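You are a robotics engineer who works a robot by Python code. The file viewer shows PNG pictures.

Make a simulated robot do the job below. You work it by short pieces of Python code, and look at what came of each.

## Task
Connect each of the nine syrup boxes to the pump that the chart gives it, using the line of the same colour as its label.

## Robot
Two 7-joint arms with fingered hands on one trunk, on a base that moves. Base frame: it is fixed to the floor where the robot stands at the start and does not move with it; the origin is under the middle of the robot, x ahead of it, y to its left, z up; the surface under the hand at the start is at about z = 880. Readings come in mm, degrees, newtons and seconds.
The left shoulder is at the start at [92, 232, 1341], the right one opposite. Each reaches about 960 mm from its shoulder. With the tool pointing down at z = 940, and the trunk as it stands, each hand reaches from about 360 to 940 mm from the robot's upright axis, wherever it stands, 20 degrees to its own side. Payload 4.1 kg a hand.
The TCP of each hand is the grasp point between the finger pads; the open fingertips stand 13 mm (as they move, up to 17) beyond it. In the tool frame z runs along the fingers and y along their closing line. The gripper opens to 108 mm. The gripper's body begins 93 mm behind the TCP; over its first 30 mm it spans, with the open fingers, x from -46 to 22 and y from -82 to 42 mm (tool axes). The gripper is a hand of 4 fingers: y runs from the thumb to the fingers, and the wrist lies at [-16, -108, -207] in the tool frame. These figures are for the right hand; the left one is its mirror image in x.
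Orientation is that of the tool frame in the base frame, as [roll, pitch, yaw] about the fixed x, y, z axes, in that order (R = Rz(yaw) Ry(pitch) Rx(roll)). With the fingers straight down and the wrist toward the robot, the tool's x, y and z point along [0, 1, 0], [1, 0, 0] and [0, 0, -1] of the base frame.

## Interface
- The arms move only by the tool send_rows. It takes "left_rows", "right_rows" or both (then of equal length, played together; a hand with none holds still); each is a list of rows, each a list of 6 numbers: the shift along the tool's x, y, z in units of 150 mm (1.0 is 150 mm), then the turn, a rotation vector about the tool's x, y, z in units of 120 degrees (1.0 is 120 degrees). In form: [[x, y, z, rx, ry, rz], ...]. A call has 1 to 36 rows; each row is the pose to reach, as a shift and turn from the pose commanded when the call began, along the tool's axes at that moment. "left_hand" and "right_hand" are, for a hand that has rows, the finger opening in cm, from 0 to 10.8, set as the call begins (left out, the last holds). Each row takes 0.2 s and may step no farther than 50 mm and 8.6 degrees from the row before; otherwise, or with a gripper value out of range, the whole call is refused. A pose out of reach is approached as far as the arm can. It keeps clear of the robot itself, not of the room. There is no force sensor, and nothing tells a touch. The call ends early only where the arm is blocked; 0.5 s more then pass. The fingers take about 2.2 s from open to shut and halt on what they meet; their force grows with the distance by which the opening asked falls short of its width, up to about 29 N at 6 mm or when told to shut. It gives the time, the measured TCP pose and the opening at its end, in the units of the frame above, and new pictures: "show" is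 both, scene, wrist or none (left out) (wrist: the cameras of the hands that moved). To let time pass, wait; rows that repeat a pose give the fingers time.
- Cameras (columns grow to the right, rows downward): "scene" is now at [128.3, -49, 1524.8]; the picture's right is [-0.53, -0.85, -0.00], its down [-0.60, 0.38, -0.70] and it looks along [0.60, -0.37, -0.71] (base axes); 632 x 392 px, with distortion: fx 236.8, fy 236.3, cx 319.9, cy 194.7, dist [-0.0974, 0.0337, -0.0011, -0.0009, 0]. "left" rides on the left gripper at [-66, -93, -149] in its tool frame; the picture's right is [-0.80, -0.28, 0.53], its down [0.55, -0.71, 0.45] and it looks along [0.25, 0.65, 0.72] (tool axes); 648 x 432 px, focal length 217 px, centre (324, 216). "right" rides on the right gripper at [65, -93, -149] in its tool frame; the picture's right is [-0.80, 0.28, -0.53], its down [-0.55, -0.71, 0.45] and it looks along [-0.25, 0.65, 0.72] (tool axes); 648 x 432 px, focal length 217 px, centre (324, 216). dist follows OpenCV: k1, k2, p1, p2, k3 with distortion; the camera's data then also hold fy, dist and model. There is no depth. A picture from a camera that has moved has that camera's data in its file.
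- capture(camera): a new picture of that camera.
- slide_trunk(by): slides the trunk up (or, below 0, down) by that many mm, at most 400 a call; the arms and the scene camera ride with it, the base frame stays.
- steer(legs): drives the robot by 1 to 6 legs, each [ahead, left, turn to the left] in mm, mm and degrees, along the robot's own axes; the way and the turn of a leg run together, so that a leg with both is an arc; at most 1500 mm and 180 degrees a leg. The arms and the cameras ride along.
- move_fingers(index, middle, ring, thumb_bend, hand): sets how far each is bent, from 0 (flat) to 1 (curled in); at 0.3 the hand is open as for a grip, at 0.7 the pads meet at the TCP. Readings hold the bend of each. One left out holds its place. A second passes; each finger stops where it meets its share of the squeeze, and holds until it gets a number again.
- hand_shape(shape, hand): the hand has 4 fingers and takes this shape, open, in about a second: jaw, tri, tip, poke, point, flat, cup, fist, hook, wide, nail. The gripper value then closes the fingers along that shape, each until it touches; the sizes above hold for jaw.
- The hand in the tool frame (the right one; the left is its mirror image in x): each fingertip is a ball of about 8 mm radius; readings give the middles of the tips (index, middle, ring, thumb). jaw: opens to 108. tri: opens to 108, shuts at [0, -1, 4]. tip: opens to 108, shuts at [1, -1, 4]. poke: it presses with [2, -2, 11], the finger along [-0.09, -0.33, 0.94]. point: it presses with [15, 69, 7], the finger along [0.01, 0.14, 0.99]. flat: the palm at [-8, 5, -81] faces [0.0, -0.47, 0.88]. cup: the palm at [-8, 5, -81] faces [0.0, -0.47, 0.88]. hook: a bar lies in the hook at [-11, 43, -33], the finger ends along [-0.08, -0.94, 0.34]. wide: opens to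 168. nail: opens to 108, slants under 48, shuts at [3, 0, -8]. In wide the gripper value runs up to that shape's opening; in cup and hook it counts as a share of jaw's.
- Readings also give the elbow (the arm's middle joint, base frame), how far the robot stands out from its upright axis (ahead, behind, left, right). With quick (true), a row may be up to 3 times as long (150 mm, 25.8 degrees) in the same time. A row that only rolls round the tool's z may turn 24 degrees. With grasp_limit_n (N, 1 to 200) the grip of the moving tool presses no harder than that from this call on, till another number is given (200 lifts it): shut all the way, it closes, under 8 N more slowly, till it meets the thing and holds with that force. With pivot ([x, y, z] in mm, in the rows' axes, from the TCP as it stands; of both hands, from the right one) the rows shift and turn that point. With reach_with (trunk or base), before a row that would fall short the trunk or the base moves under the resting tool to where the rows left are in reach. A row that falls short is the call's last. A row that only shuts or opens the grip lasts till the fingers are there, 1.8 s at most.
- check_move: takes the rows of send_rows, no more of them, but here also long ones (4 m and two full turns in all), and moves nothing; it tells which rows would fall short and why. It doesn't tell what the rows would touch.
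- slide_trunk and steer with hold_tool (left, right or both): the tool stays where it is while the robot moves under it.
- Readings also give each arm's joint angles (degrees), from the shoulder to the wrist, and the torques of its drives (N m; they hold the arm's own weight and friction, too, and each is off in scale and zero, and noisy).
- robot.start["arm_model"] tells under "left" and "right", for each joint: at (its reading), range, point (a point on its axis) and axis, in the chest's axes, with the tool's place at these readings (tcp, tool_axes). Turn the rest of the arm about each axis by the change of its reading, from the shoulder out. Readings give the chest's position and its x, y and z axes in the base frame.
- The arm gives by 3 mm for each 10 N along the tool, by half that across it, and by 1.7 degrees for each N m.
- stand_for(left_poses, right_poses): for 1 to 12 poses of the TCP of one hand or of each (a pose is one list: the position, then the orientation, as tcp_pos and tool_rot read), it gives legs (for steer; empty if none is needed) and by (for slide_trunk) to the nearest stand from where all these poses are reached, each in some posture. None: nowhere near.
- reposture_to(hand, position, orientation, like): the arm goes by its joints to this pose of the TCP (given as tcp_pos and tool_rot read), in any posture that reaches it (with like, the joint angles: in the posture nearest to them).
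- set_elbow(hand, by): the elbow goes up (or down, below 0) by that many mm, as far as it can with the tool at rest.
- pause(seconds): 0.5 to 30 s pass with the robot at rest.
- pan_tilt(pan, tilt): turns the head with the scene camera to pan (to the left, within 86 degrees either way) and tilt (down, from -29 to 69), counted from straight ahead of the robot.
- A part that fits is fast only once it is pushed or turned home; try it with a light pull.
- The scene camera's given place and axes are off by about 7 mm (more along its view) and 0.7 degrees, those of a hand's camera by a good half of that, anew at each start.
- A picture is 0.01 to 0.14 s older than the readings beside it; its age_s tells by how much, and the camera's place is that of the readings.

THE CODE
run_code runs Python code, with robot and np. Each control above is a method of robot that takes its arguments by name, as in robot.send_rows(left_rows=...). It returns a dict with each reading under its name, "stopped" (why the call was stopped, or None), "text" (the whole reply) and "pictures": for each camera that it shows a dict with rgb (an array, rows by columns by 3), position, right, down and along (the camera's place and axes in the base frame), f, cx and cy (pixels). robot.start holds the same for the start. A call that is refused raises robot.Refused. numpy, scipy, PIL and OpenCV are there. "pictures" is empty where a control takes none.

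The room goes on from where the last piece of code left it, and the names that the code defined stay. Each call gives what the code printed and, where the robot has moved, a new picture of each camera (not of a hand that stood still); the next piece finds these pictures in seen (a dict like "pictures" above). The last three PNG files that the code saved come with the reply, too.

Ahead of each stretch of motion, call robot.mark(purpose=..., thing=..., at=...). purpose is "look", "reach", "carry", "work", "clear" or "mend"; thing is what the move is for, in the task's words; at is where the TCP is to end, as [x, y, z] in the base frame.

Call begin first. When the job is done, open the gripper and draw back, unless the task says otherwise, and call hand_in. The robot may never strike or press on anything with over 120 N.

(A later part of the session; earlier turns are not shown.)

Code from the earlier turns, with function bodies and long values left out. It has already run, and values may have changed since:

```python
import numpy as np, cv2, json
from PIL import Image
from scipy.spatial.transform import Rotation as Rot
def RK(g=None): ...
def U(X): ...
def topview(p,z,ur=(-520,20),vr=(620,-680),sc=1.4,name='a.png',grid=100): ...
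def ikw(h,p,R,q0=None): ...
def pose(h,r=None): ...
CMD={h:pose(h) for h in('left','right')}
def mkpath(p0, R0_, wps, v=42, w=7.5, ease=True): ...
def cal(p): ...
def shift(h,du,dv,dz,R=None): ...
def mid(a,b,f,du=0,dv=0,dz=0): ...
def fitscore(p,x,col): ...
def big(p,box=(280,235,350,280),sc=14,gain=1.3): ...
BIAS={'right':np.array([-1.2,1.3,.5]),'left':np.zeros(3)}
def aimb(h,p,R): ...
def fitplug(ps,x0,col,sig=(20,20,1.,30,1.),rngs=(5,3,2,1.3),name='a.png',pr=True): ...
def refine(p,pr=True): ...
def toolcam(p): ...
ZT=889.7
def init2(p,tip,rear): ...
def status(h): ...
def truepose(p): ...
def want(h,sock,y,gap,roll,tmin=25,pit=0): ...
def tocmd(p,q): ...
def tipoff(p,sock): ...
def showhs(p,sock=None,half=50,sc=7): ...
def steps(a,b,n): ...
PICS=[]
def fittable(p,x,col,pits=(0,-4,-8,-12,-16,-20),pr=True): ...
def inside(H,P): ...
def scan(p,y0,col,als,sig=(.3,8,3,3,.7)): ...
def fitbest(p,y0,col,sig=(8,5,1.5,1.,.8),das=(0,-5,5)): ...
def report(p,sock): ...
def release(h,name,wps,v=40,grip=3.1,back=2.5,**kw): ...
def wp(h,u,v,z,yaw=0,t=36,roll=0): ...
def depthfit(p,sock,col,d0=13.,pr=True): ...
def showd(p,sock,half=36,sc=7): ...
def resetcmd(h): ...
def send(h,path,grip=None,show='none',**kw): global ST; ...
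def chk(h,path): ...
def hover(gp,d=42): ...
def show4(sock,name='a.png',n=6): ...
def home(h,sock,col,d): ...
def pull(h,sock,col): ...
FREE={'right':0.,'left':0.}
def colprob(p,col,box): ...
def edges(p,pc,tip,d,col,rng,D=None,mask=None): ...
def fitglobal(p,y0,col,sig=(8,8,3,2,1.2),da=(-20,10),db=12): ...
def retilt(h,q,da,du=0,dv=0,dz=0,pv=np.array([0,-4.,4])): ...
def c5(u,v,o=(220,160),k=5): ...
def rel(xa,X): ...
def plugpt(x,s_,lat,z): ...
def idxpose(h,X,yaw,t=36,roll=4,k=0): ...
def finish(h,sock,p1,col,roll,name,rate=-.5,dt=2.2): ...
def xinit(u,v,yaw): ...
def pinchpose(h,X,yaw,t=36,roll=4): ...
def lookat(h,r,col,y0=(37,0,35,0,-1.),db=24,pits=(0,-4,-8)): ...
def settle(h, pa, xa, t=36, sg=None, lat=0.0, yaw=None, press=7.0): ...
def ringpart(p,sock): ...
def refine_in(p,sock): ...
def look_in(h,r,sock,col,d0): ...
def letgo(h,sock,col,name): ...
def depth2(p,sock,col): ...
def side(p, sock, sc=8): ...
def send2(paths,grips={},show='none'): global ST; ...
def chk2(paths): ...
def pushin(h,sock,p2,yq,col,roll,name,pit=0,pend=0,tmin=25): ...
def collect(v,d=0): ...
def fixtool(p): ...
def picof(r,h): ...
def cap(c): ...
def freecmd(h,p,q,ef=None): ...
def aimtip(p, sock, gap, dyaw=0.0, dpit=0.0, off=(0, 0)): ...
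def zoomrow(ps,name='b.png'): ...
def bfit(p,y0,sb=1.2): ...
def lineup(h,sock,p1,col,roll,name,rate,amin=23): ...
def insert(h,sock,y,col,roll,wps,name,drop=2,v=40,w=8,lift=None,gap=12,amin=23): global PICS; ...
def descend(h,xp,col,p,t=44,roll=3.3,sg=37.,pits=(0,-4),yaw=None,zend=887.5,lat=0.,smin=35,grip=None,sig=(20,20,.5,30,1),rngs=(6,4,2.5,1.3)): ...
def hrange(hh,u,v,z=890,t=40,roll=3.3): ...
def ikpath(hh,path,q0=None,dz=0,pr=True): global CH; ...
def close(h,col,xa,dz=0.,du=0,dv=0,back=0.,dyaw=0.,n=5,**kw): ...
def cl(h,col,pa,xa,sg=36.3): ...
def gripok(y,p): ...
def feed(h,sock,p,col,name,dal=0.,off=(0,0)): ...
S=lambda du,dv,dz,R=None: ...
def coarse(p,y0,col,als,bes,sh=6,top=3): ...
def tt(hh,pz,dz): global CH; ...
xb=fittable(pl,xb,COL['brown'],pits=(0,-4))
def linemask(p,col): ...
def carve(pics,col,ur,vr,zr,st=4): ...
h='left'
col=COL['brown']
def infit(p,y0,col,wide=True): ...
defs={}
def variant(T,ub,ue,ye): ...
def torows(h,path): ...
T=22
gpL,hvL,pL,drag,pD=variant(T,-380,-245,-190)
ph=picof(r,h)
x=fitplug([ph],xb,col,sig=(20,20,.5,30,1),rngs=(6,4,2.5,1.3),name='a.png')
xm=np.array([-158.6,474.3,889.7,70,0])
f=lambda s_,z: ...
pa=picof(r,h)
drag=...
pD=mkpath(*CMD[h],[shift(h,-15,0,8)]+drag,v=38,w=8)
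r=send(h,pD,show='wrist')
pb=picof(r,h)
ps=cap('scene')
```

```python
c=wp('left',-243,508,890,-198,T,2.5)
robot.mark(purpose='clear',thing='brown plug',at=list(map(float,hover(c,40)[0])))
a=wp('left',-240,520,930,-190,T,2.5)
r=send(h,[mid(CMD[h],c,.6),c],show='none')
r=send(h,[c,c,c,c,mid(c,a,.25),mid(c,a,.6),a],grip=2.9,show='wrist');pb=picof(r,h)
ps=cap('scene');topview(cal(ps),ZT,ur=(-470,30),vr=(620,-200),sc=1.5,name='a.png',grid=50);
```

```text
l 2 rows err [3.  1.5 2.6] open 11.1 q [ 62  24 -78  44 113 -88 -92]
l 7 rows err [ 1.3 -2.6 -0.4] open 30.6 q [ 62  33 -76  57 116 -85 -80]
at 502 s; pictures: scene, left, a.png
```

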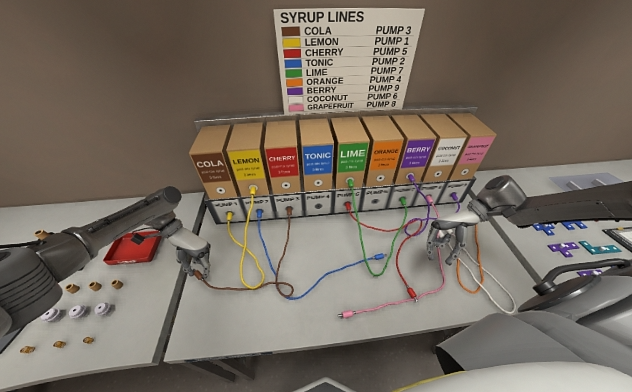

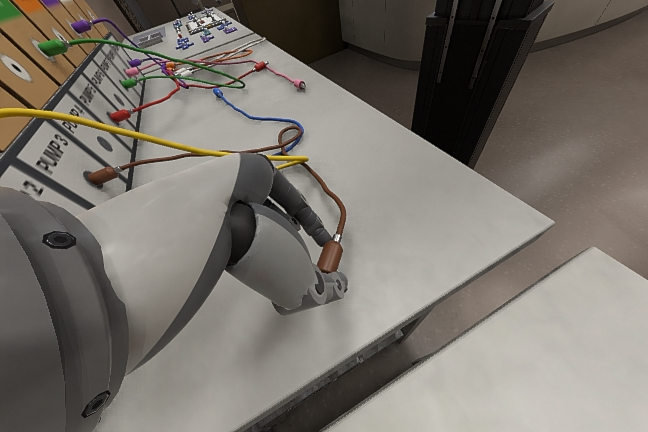

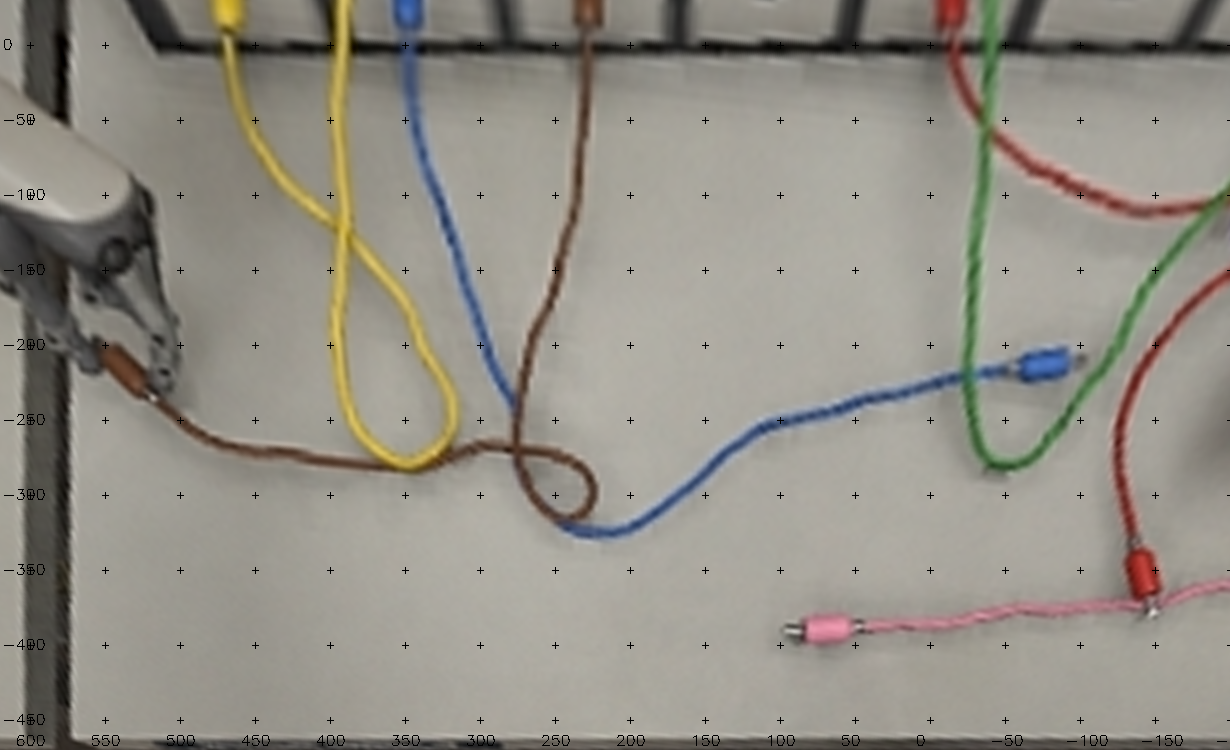

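```python
def hmax(hh,u,v,t,q0=(4,-8,-19,79,-57,-73,142)):
    q=list(q0);last=None
    for yw in range(20,110,4):
        q,e,m=ikw(hh,*wp(hh,u,v,890,yw,t,3.3),list(q))
        if e>2: break
        last=(yw,np.round(q).astype(int).tolist())
    return last
for (u,v) in[(-150,540),(-200,530),(-250,520),(-300,520),(-380,520)]:
    print(u,v,[(t,hmax('left',u,v,t)) for t in(34,42,50)])
print(robot.start['arm_model']['left'] if False else [j['range'] for j in robot.start['arm_model']['left']['joints']] if 'joints' in robot.start['arm_model']['left'] else robot.start['arm_model']['left'].keys())
for al in (32,38,44,50):
    print(al,[tt('right',want('right',('B',1),np.array([al,0,36.5,0,1.]),-20,ro),0) for ro in (78,90)])
```

```text
-150 540 [(34, (56, [44, -15, 9, 30, -56, -91, 170])), (42, (48, [34, -15, -2, 39, -59, -87, 169])), (50, (36, [24, -11, -12, 50, -62, -79, 168]))]
-200 530 [(34, (64, [37, -20, 16, 41, -64, -96, 170])), (42, (52, [26, -17, -2, 51, -63, -92, 167])), (50, (44, [19, -14, -11, 55, -66, -86, 170]))]
-250 520 [(34, (60, [23, -21, 3, 59, -62, -99, 162])), (42, (60, [21, -21, 0, 57, -66, -97, 170])), (50, (48, [12, -16, -12, 63, -69, -90, 170]))]
-300 520 [(34, (60, [13, -21, -2, 70, -63, -100, 158])), (42, (64, [14, -21, -3, 65, -67, -100, 170])), (50, (52, [5, -17, -14, 70, -71, -92, 170]))]
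-380 520 [(34, (64, [1, -21, -7, 83, -65, -102, 157])), (42, (68, [1, -21, -8, 78, -69, -102, 168])), (50, (56, [-6, -16, -17, 81, -73, -93, 170]))]
dict_keys(['at', 'range', 'point', 'axis', 'slides', 'tcp', 'tool_axes'])
32 ['[ 38 -19  -2  72   1 -67 153] e0 m4', '[ 34 -18  -1  75  12 -60 150] e0 m5']
38 ['[ 36 -21  -3  71  -6 -64 160] e2 m2', '[ 33 -21  -1  74   4 -57 157] e2 m2']
44 ['[ 35 -21  -7  70 -12 -61 170] e6 m2', '[ 32 -21  -5  73  -4 -53 167] e6 m2']
50 ['[ 35 -21  -3  68 -23 -58 170] e73 m2', '[ 31 -21  -2  72 -13 -51 170] e62 m2']
at 502 s; pictures: none, as the robot has not moved
```

```python
c=wp('left',-205,522,892,-185,T,2.5);a=wp('left',-205,535,935,-178,T,2.5)
robot.mark(purpose='mend',thing='brown plug wedged between the open fingers',at=list(map(float,c[0])))
r=send(h,mkpath(*CMD[h],[wp('left',-215,523,905,-187,T,2.5),c],v=20,w=6),show='wrist');pb=picof(r,h)
r=send(h,[c,c,c,c,mid(c,a,.2),mid(c,a,.55),a],grip=5.0,show='wrist');pb2=picof(r,h)
ps=cap('scene');topview(cal(ps),ZT,ur=(-470,30),vr=(620,-200),sc=1.5,name='a.png',grid=50);
Image.fromarray(np.hstack([pb['rgb'],pb2['rgb']])).save('b.png')
```

```text
l 5 rows err [-5.2  0.5  9.5] open 29.4 q [ 63  16 -68  21 110 -92 -95]
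SHORT None ['left hand out of reach, approached as far as the arm can: row 4 (row 4: the arm is stretched; short by 9.0 mm and 1.0 degrees)']
l 7 rows err [ -4.8 -14.5 -34.1] open 48.1 q [ 60  16 -52  23  94 -95 -93]
SHORT None ['left hand out of reach, approached as far as the arm can: row 1 (row 1: the arm is stretched; short by 12.0 mm and 1.0 degrees)']
at 505 s; pictures: scene, left, a.png, b.png
```

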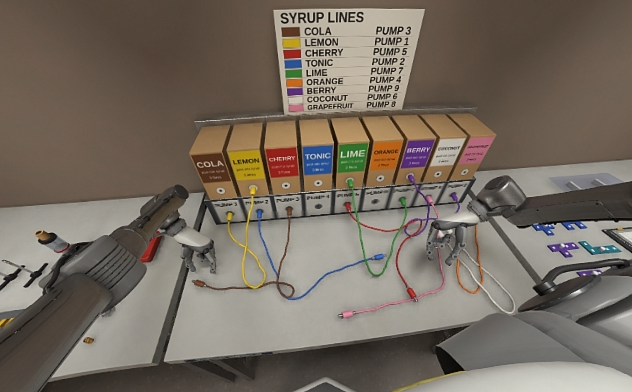

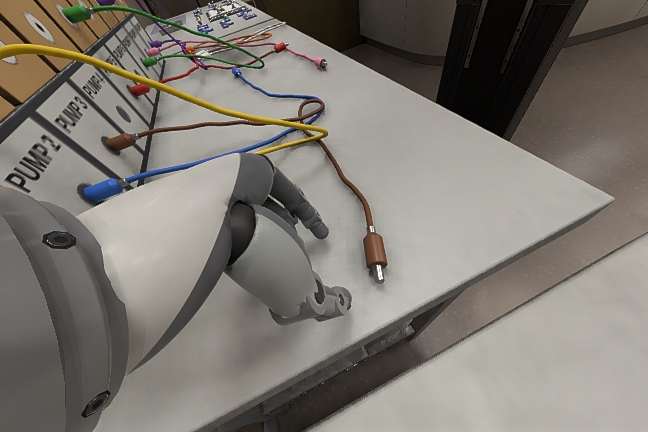

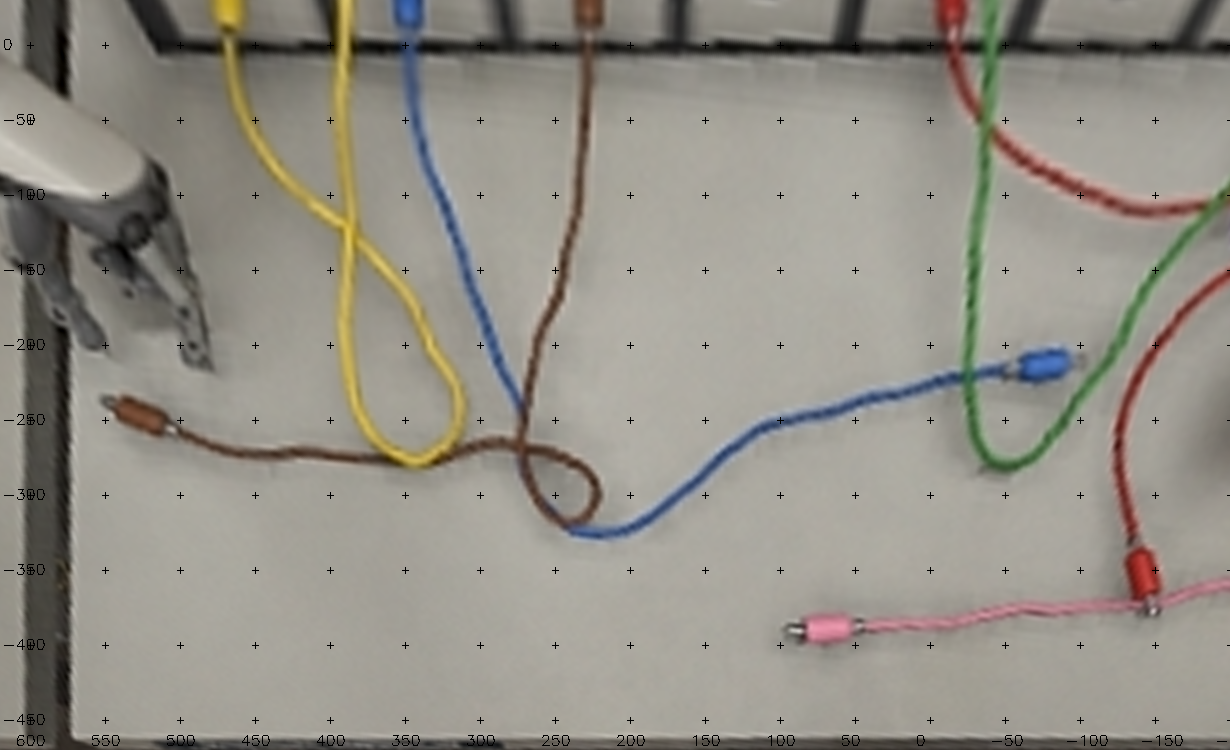

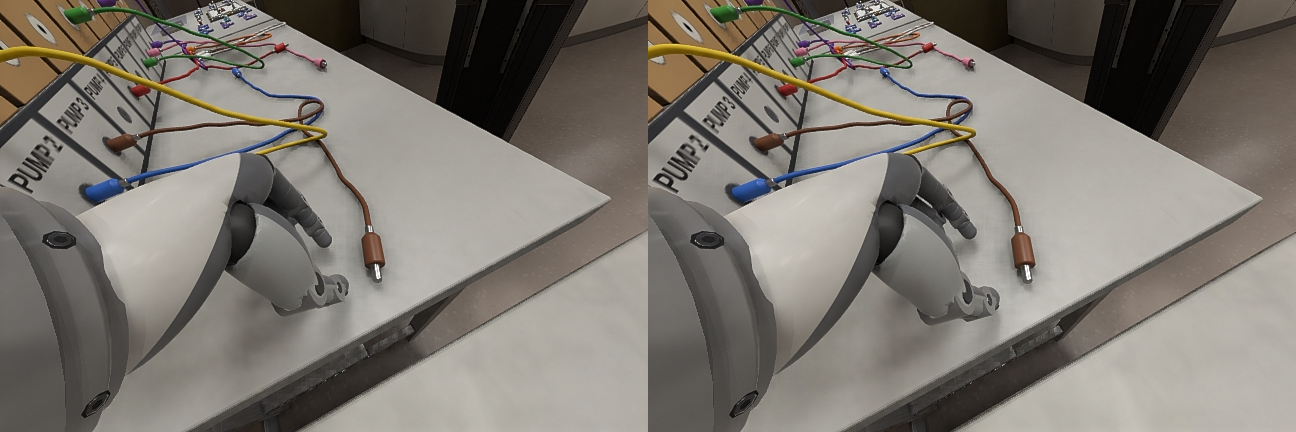

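```python
refine(pb2);xb=fitplug([pb2],xinit(-237,553,70),col,name='a.png',rngs=(8,6,4,2.5,1.3));xb=fittable(pb2,xb,col,pits=(0,-4));print(xb)
for t_i,yw in[(40,60),(40,64),(38,67),(36,70)]:
    gpL=pinchpose('left',plugpt(xb,36,0,888),yw,t_i,3.3);hvL=hover(gpL,50)
    wps=[wp('left',-235,530,945,-160,22,2.5),wp('left',-265,530,985,-70,26,3),wp('left',-280,505,975,20,35,3),hvL]
    pL=mkpath(*CMD['left'],wps,v=42,w=8.3);print(t_i,yw,len(pL));chk('left',pL[1::2]+[hvL,mid(hvL,gpL,.5),gpL])
```

```text
sockets P4 B4 v [-0.46, 0.63, 0.05, -0.1, -0.06, -0.12]
plug [-237.9  551.2  889.6   67.3    0. ] med 0.08 n 92
[(0, 87), (-4, 84)]
[-237.9  551.2  889.7   67.4    0. ]
40 60 32
19 left hand would fall short: row 16, 17, 18, 19 (row 16: the arm would meet the robot's body; short by 15.0 mm and 9.0 degrees; another posture of the arm reaches the last pose; with reach_with the robot looks for a place from which the rows are in reach)
40 64 33
19 left hand would fall short: row 16, 17, 18, 19 (row 16: the arm would meet the robot's body; short by 17.0 mm and 12.0 degrees; another posture of the arm reaches the last pose; with reach_with the robot looks for a place from which the rows are in reach)
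38 67 33
19 left hand would fall short: row 16, 17, 18, 19 (row 16: the arm would meet the robot's body; short by 21.0 mm and 15.0 degrees; another posture of the arm reaches the last pose; with reach_with the robot looks for a place from which the rows are in reach)
36 70 33
19 left hand would fall short: row 15, 16, 17, 18, 19 (row 15: the arm would meet the robot's body; short by 5.0 mm and 5.0 degrees; another posture of the arm reaches the last pose; with reach_with the robot looks for a place from which the rows are in reach)
at 505 s; pictures: scene, a.png
```

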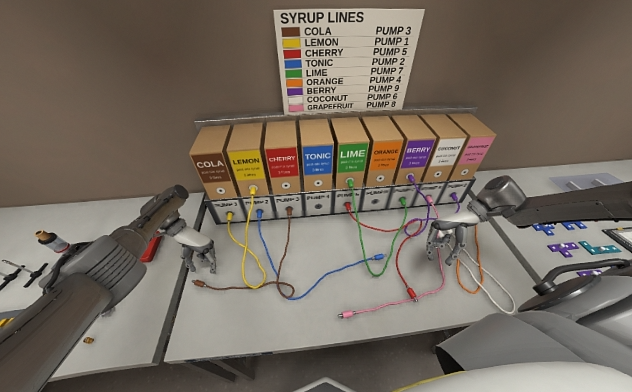

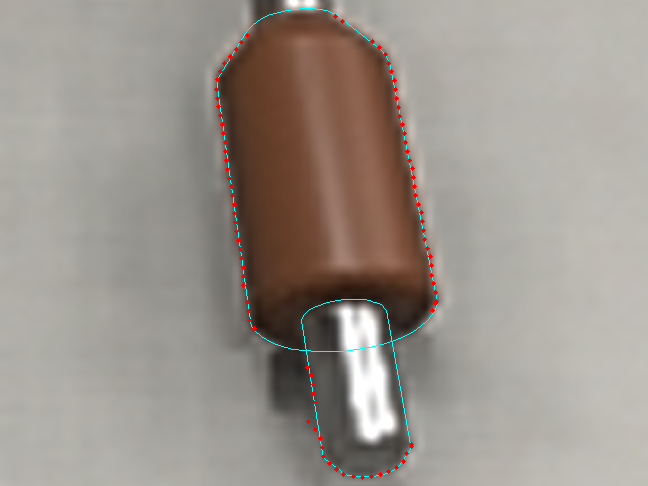

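```python
hh='right'
way=[wp(hh,-385,-30,1060,105,42,4),wp(hh,-370,250,1060,80,42,3),wp(hh,-340,380,1040,67,41,3)]
for al,ro in[(34,78),(38,78),(42,78),(38,88)]:
    yy=np.array([al,0,36.5,0,1.]);e0=want(hh,('B',1),yy,13,ro);e1=want(hh,('B',1),yy,-22,ro)
    pa_=mkpath(*CMD[hh],way+[wp(hh,-200,400,1100,20,38,55),e0,e1],v=70,w=14);print(al,ro);chk(hh,pa_)
print(robot.start['arm_model']['right']['range'])
gpR=pinchpose(hh,plugpt(xb,36,0,888),67,40,3.3)
for dz in(0,-100,-200): print(dz,tt(hh,gpR,dz),tt(hh,want(hh,('B',1),np.array([38,0,36.5,0,1.]),-20,78),dz))
```

```text
34 78
19 right hand would fall short: row 7, 8, 9 (row 7: joint 4, 7 at its end (1 is at the shoulder); short by 34.0 mm and 3.0 degrees; another posture of the arm reaches the last pose; with reach_with the robot looks for a place from which the rows are in reach)
38 78
19 right hand would fall short: row 7, 8, 9, 18 (row 7: joint 4, 7 at its end (1 is at the shoulder); short by 34.0 mm and 3.0 degrees; another posture of the arm reaches the last pose; with reach_with the robot looks for a place from which the rows are in reach)
42 78
19 right hand would fall short: row 7, 8, 17, 18, 19 (row 7: joint 4, 7 at its end (1 is at the shoulder); short by 35.0 mm and 3.0 degrees; another posture of the arm reaches the last pose; with reach_with the robot looks for a place from which the rows are in reach)
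38 88
20 right hand would fall short: row 7, 8, 9, 18, 19 (row 7: joint 4, 7 at its end (1 is at the shoulder); short by 19.0 mm and 2.0 degrees; another posture of the arm reaches the last pose; with reach_with the robot looks for a place from which the rows are in reach)
[[-66.0, 170.0], [-23.0, 147.0], [-147.0, 147.0], [2.0, 144.0], [-164.0, 164.0], [-115.0, 115.0], [-172.0, 172.0]]
0 [ 19 -15 -54  59 -41 -58 130] e0 m8 [ 36 -21  -3  71  -6 -63 160] e2 m2
-100 [ 21 -14 -54  77 -34 -73 119] e0 m9 [ 42 -21  -3  80  -6 -77 162] e1 m2
-200 [ 28 -15 -53  88 -29 -87 112] e0 m8 [ 52 -21   0  84  -5 -89 164] e2 m2
at 505 s; pictures: scene
```

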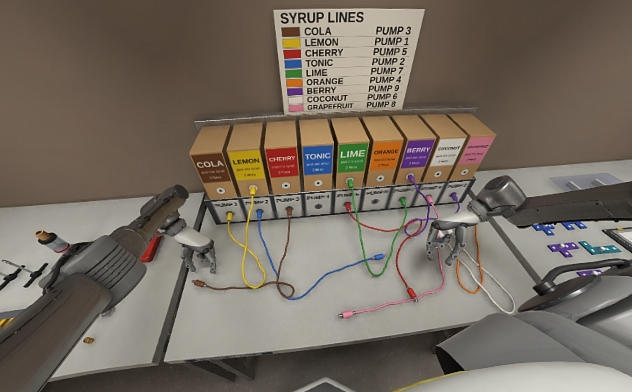

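```python
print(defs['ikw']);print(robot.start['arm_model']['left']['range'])
rng_=np.random.default_rng(0);RG=np.array(robot.start['arm_model']['left']['range']);sols=[]
gpL=pinchpose('left',plugpt(xb,36,0,888),66,42,3.3)
for k in range(60):
    q,e,m=ikw('left',*gpL,list(rng_.uniform(RG[:,0]*.8,RG[:,1]*.8)))
    if e<2 and not any(np.abs(q-s_).max()<10 for s_ in sols): sols.append(q);print(np.round(q).astype(int),round(e,1),round(m))
def pz(p_,R_): return [float(a) for a in p_]+[float(a) for a in Rot.from_matrix(R_).as_euler('xyz',degrees=True)]
```

```text
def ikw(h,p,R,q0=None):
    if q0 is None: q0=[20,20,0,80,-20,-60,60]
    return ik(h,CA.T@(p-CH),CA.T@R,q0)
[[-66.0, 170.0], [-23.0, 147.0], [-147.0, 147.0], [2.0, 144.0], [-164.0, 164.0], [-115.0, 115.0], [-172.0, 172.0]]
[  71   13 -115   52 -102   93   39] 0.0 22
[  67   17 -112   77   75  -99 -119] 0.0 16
at 505 s; pictures: none, as the robot has not moved
```

```python
hvL=hover(gpL,50)
wps=[wp('left',-265,530,950,-205,22,2.5),wp('left',-285,510,965,-255,32,3),hvL]
pL=mkpath(*CMD['left'],wps,v=42,w=8.);print(len(pL))
pG=[mid(hvL,gpL,.5),gpL]
o=ikpath('left',pL+pG)
for ro in(78,60,40):
    yy=np.array([40,0,36.5,0,1.]);e0=want('left',('B',1),yy,13,ro);e1=want('left',('B',1),yy,-22,ro)
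    pC=mkpath(*gpL,[(gpL[0]+[0,0,25],gpL[1]),wp('left',-200,490,1030,30,42,ro*.6),e0,e1],v=60,w=11);print(ro,len(pC))
    for q0 in([67,17,-112,77,75,-99,-119],[71,13,-115,52,-102,93,39]): o2=ikpath('left',pC,q0=q0)
    chk('left',pL+pG+pC)
```

```text
16
max err 0 bad rows [] min margin 14 last [68, 17, -113, 77, 75, -99, -119]
78 12
max err 0 bad rows [] min margin 16 last [56, 39, -66, 56, -70, 37, -64]
max err 0 bad rows [] min margin 21 last [56, 39, -66, 56, -71, 38, -64]
30 every row is in reach
60 11
max err 0 bad rows [] min margin 14 last [70, 41, -86, 63, -86, 33, -41]
max err 0 bad rows [] min margin 21 last [66, 41, -78, 63, -92, 38, -41]
29 every row is in reach
40 10
max err 0 bad rows [] min margin 16 last [91, 35, -124, 88, 50, -33, -154]
max err 0 bad rows [] min margin 21 last [77, 38, -88, 68, -113, 47, -21]
28 every row is in reach
at 505 s; pictures: scene
```

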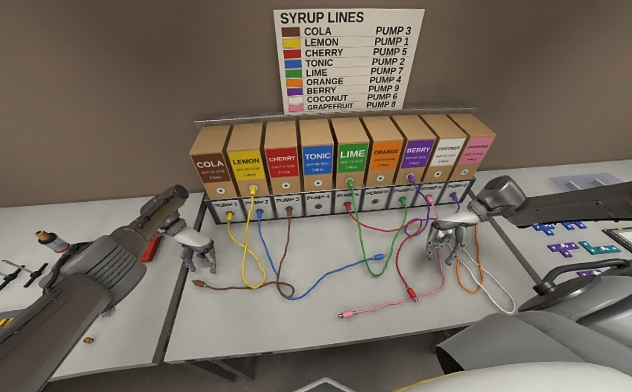

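```python
robot.mark(purpose='reach',thing='brown line plug',at=list(map(float,gpL[0])))
r=send(h,pL,grip=2.9,show='wrist');ph=picof(r,h);refine(ph);print(U(np.array(r['left_elbow'])))
x=fitplug([ph],xb,col,sig=(20,20,.5,30,1),rngs=(6,4,2.5,1.3),name='a.png');print(fitscore(ph,x,col))
Image.fromarray(ph['rgb']).resize((1296,864),Image.BICUBIC).save('b.png')
```

```text
l 16 rows err [-2.7 -5.3 -1.7] open 29.4 q [  74   17 -114   88   82  -99 -111]
sockets  v 0
[-376.9  520.7 1311.6]
plug [-238.   554.2  889.7   67.2    0.1] med 0.07 n 102
94.33372067757358
at 509 s; pictures: scene, left, a.png, b.png
```

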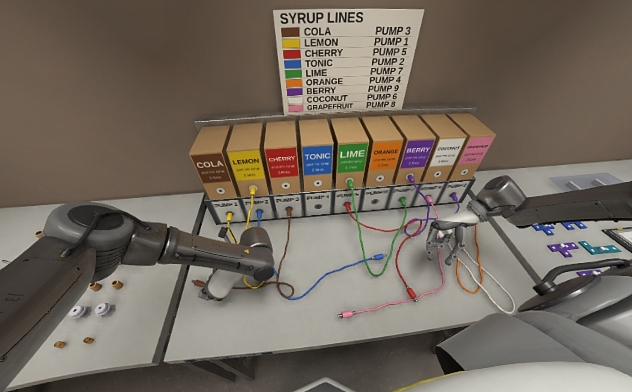

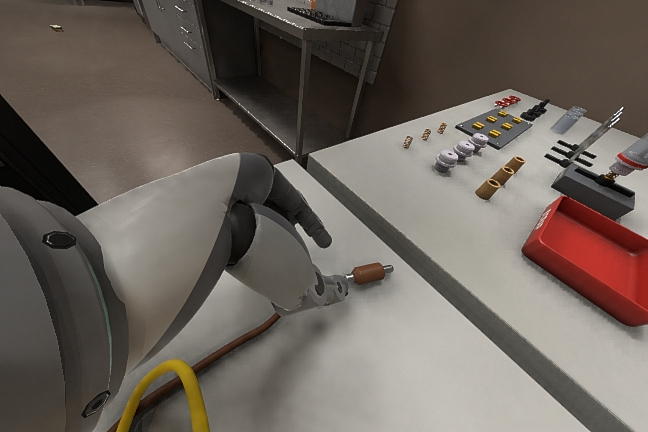

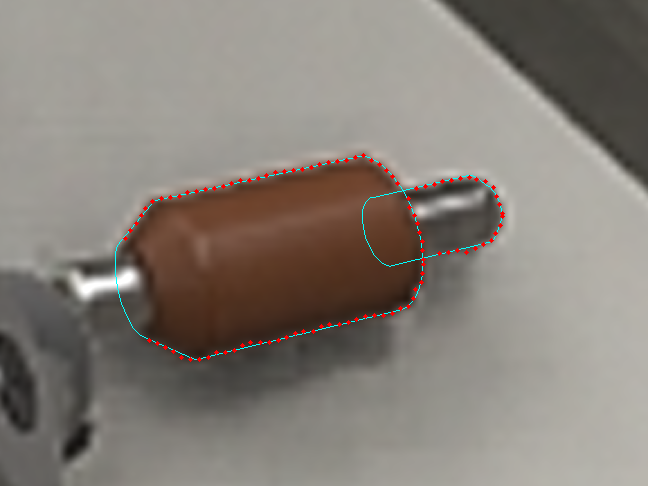

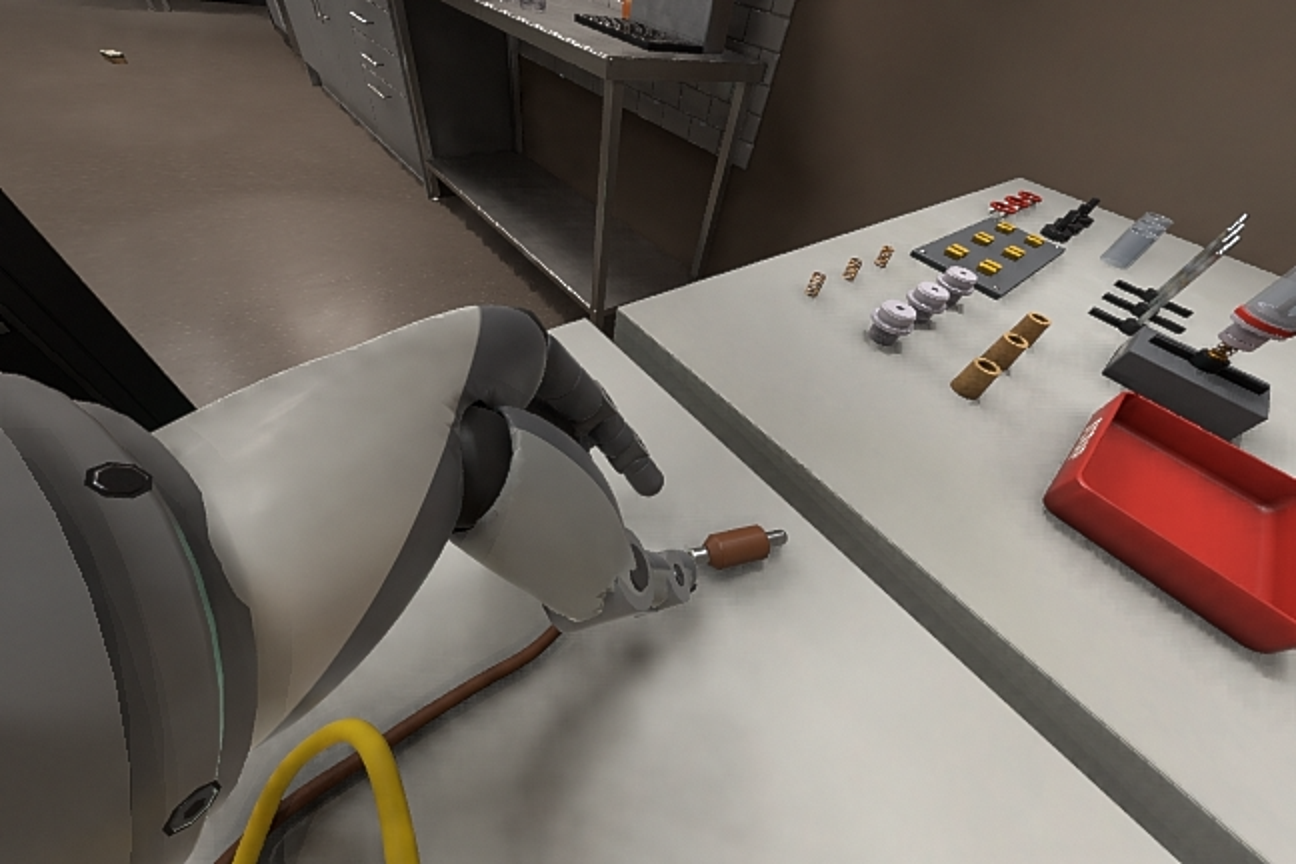

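```python
BIAS['left']=np.array([-1.,-3.5,-1.])
pa,xa=descend(h,x,col,ph,t=43,sg=37,zend=886.5)
if pa is not None and abs(pa['yy'][3])<5.5 and abs(pa['yy'][2]-37)<5 and abs(pa['yy'][4])<3:
    Rb,y=cl(h,col,pa,xa);print(gripok(y,Rb),Rb['score'])
```

```text
sockets  v 0
plug [-238.   554.1  889.7   67.1    0.2] med 0.07 n 103
[(0, 95), (-4, 84)]
plug [-238.   554.1  889.7   67.1    0. ] score 95
l 5 rows err [-2.9 -2.4  2.9] open 30.3 q [  70   16 -117   78   79  -96 -116]
pinch [-255.6  518.1  889.8] [[-0.6, 21.0, 4.4], [9.0, -4.7, -50.5], [27.3, -6.7, -59.5], [0.7, -23.0, 2.5]] [23.53, 2.77, 5.12, 3.04, -0.19, 1.22, -0.67] t 510.4
[(0, 91), (-4, 75)]
plug [-237.6  552.5  889.6   67.     0.1] in hand [43.2 -0.  37.1 -3.2 -0.2]
l 5 rows err [-1.9 -2.9  3. ] open 12.1 q [  70   15 -117   77   79  -96 -117]
pinch [-253.2  517.5  888.4] [[-2.4, 14.9, 4.8], [9.4, -3.7, -54.1], [26.6, -6.9, -61.8], [-0.8, -12.0, 2.8]] [23.17, 0.61, 5.52, 2.93, -0.95, 2.78, -0.68] t 511.9
in hand [43.5 -0.8 36.9  4.4 -0.2] [(78, 43.5)] hrel -0.4
True 77.59783588109406
at 512 s; pictures: scene, left, a.png, b.png
```

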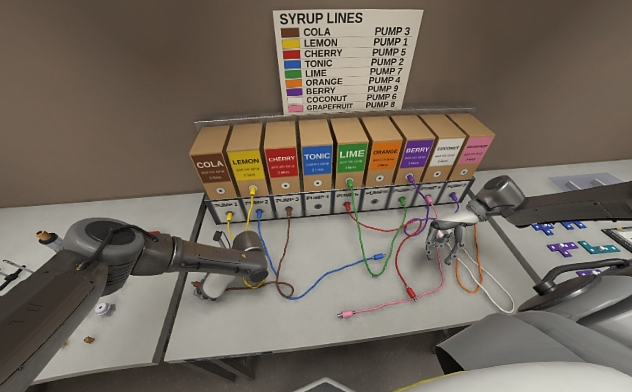

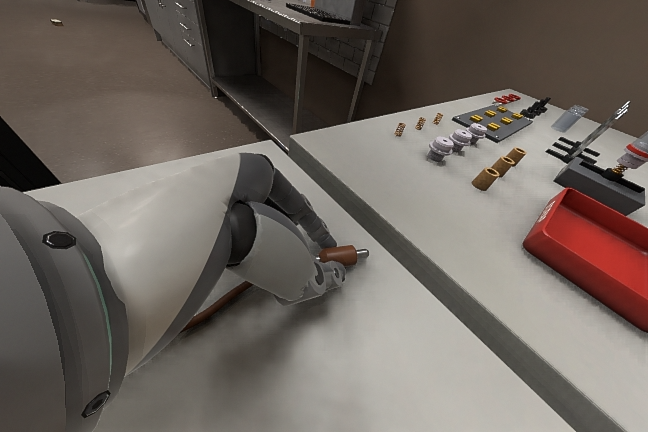

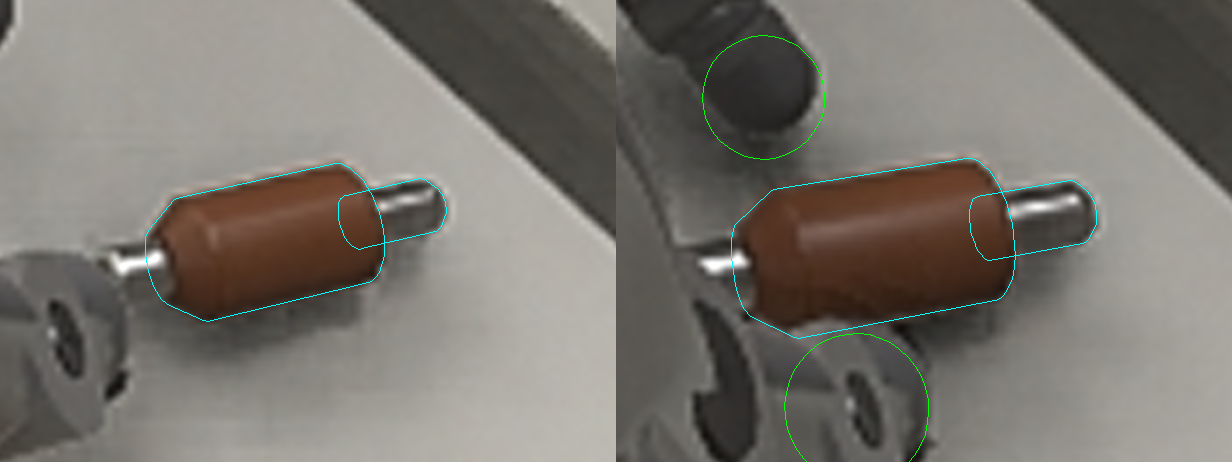

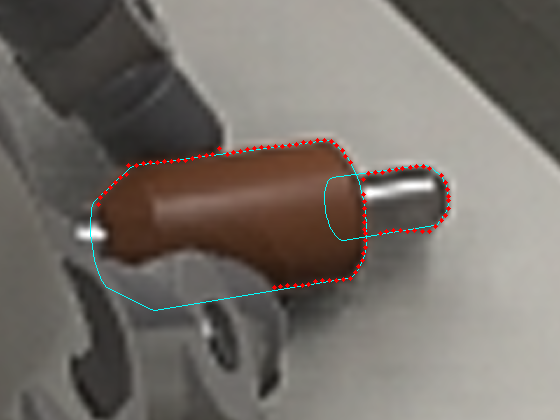

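```python
y=infit(Rb,y,col);print(y,Rb['score'])
sock=('B',1);name='brown line plug to the COLA box';BIAS['left']=np.array([0.,-2.5,-1.])
def near(h,sock,y,col,roll,wps,name,drop=3,v=45,w=8.3,lift=None,gap=13):
    global PICS
    PICS=[];yq=y-[drop,0,0,0,0];pre=aimb(h,*want(h,sock,yq,gap,roll));path=mkpath(*CMD[h],([lift] if lift is not None else [])+wps+[pre],v=v,w=w)
    robot.mark(purpose='carry',thing=name,at=list(map(float,pre[0])))
    r=send(h,path,show='wrist');p1=picof(r,h);refine(p1);FREE[h]=((pose(h)[0]-CMD[h][0])@RK()[1])[0]*.5+BIAS[h][0]*.5
    y2=infit(p1,yq,col);PICS.append(p1);report(p1,sock);print('   tips',p1['tips'][[0,3]].tolist());return p1
wps=[wp(h,-215,500,1000,38,42,38),wp(h,-130,462,1055,10,40,68)]
p1=near(h,sock,y,col,78,wps,name,lift=shift(h,0,0,25),gap=13);show4(sock)
```

```text
[44.2  0.1 35.5  2.6  2.3] 73.34552849748275
l 15 rows err [-0.2 -2.7 -0.9] open 10.5 q [  77   48 -116   85   21    3 -124]
sockets B1 B3 v [0.46, 1.25, -0.35, -0.13, 0.07, -0.03]
t 515.4 y [36.4 -1.6 35.9  2.4 -0.5] score [(73, 36.4)] tip off [-12.3  -1.1   2.7] [4.3 2.8]
   tips [[-2.2, 14.2, 4.9], [-1.5, -11.3, 2.4]]
at 516 s; pictures: scene, left, a.png
```

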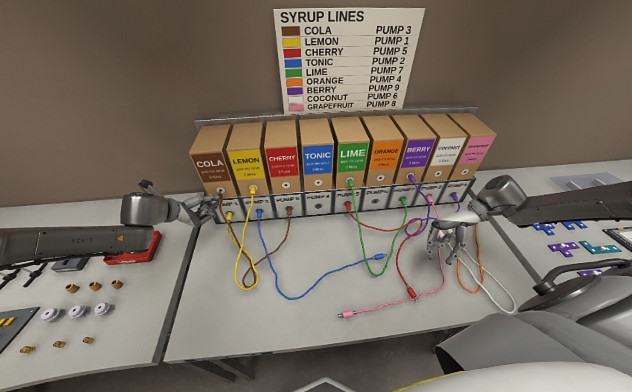

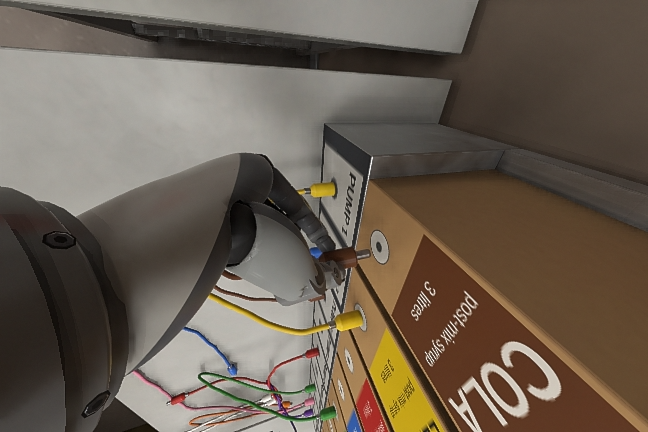

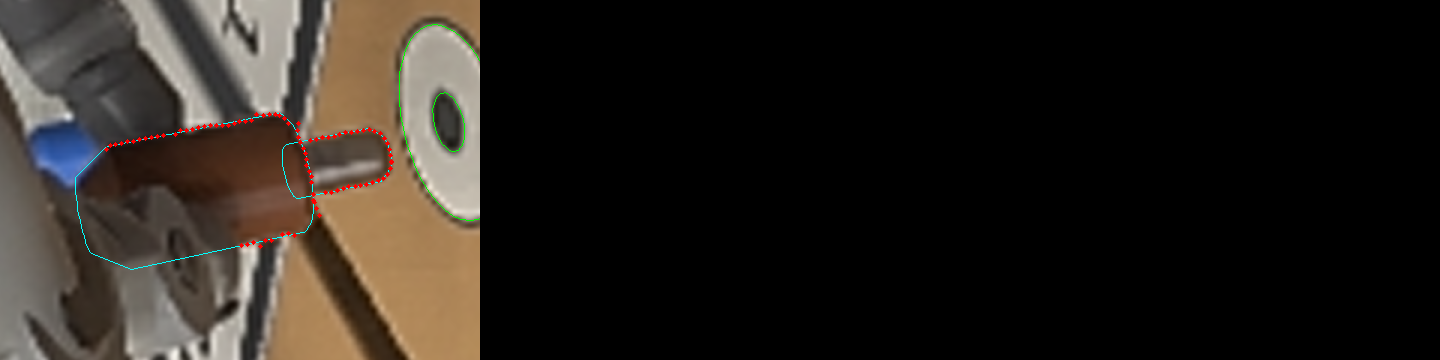

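```python
offB=(-.7,-.7)
robot.mark(purpose='work',thing=name,at=list(map(float,aimtip(p1,sock,-14.5)[0])))
r=send(h,[aimtip(p1,sock,g,-1.5,-1,offB) for g in (8,5,3)],show='wrist');q2=picof(r,h);refine(q2);infit(q2,p1['y'],col,False);PICS.append(q2);report(q2,sock);print(q2['tips'][[0,3]].tolist())
Image.fromarray(np.hstack([showhs(q2,sock,half=40,sc=7),big(q2,(335,228,391,270),10,1.2)])).save('a.png')
```

```text
l 3 rows err [-1.3 -3.5  0.8] open 11.7 q [  79   46 -119   81   23    8 -123]
sockets B1 B3 v [-0.03, 1.51, -0.25, -0.15, 0.04, -0.04]
t 517.4 y [27.6 -4.2 36.5  2.  -3.9] score [(60, 27.6), (59, 28.0), (54, 28.1)] tip off [-4.3  1.7  3.7] [10.9  6.3]
[[-0.9, 13.0, 4.0], [0.4, -10.7, 3.5]]
at 518 s; pictures: scene, left, a.png
```

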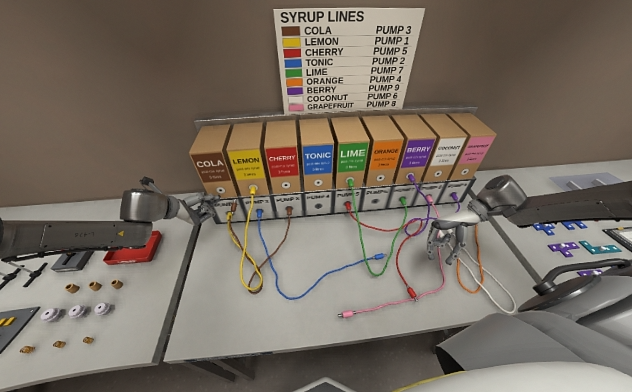

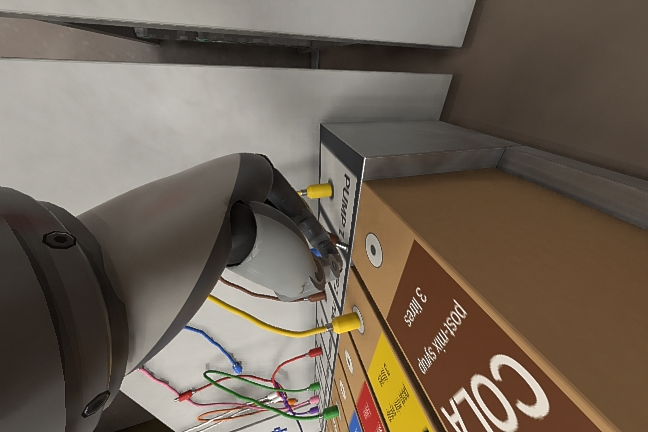

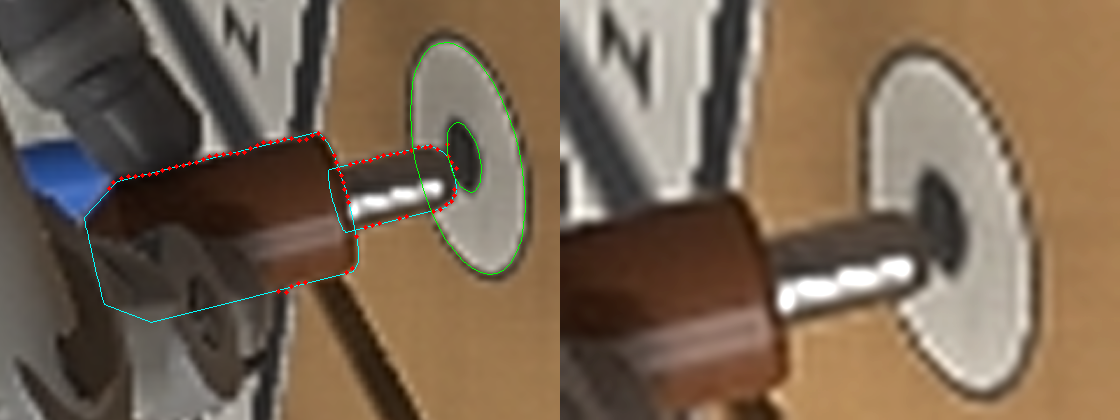

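```python
import time
time.sleep(1.5)
p=cap('left');ps=cap('scene');pq=cap('right')
print(p['t'])
topview(cal(ps),ZT,ur=(-470,30),vr=(620,-200),sc=1.5,name='a.png',grid=50);
Image.fromarray(p['rgb']).resize((1296,864),Image.BICUBIC).save('b.png')
Image.fromarray(pq['rgb'][0:200,250:450]).resize((1100,1100),Image.BICUBIC).save('c.png')
```

```text
517.5
at 520 s; pictures: a.png, b.png, c.png
```

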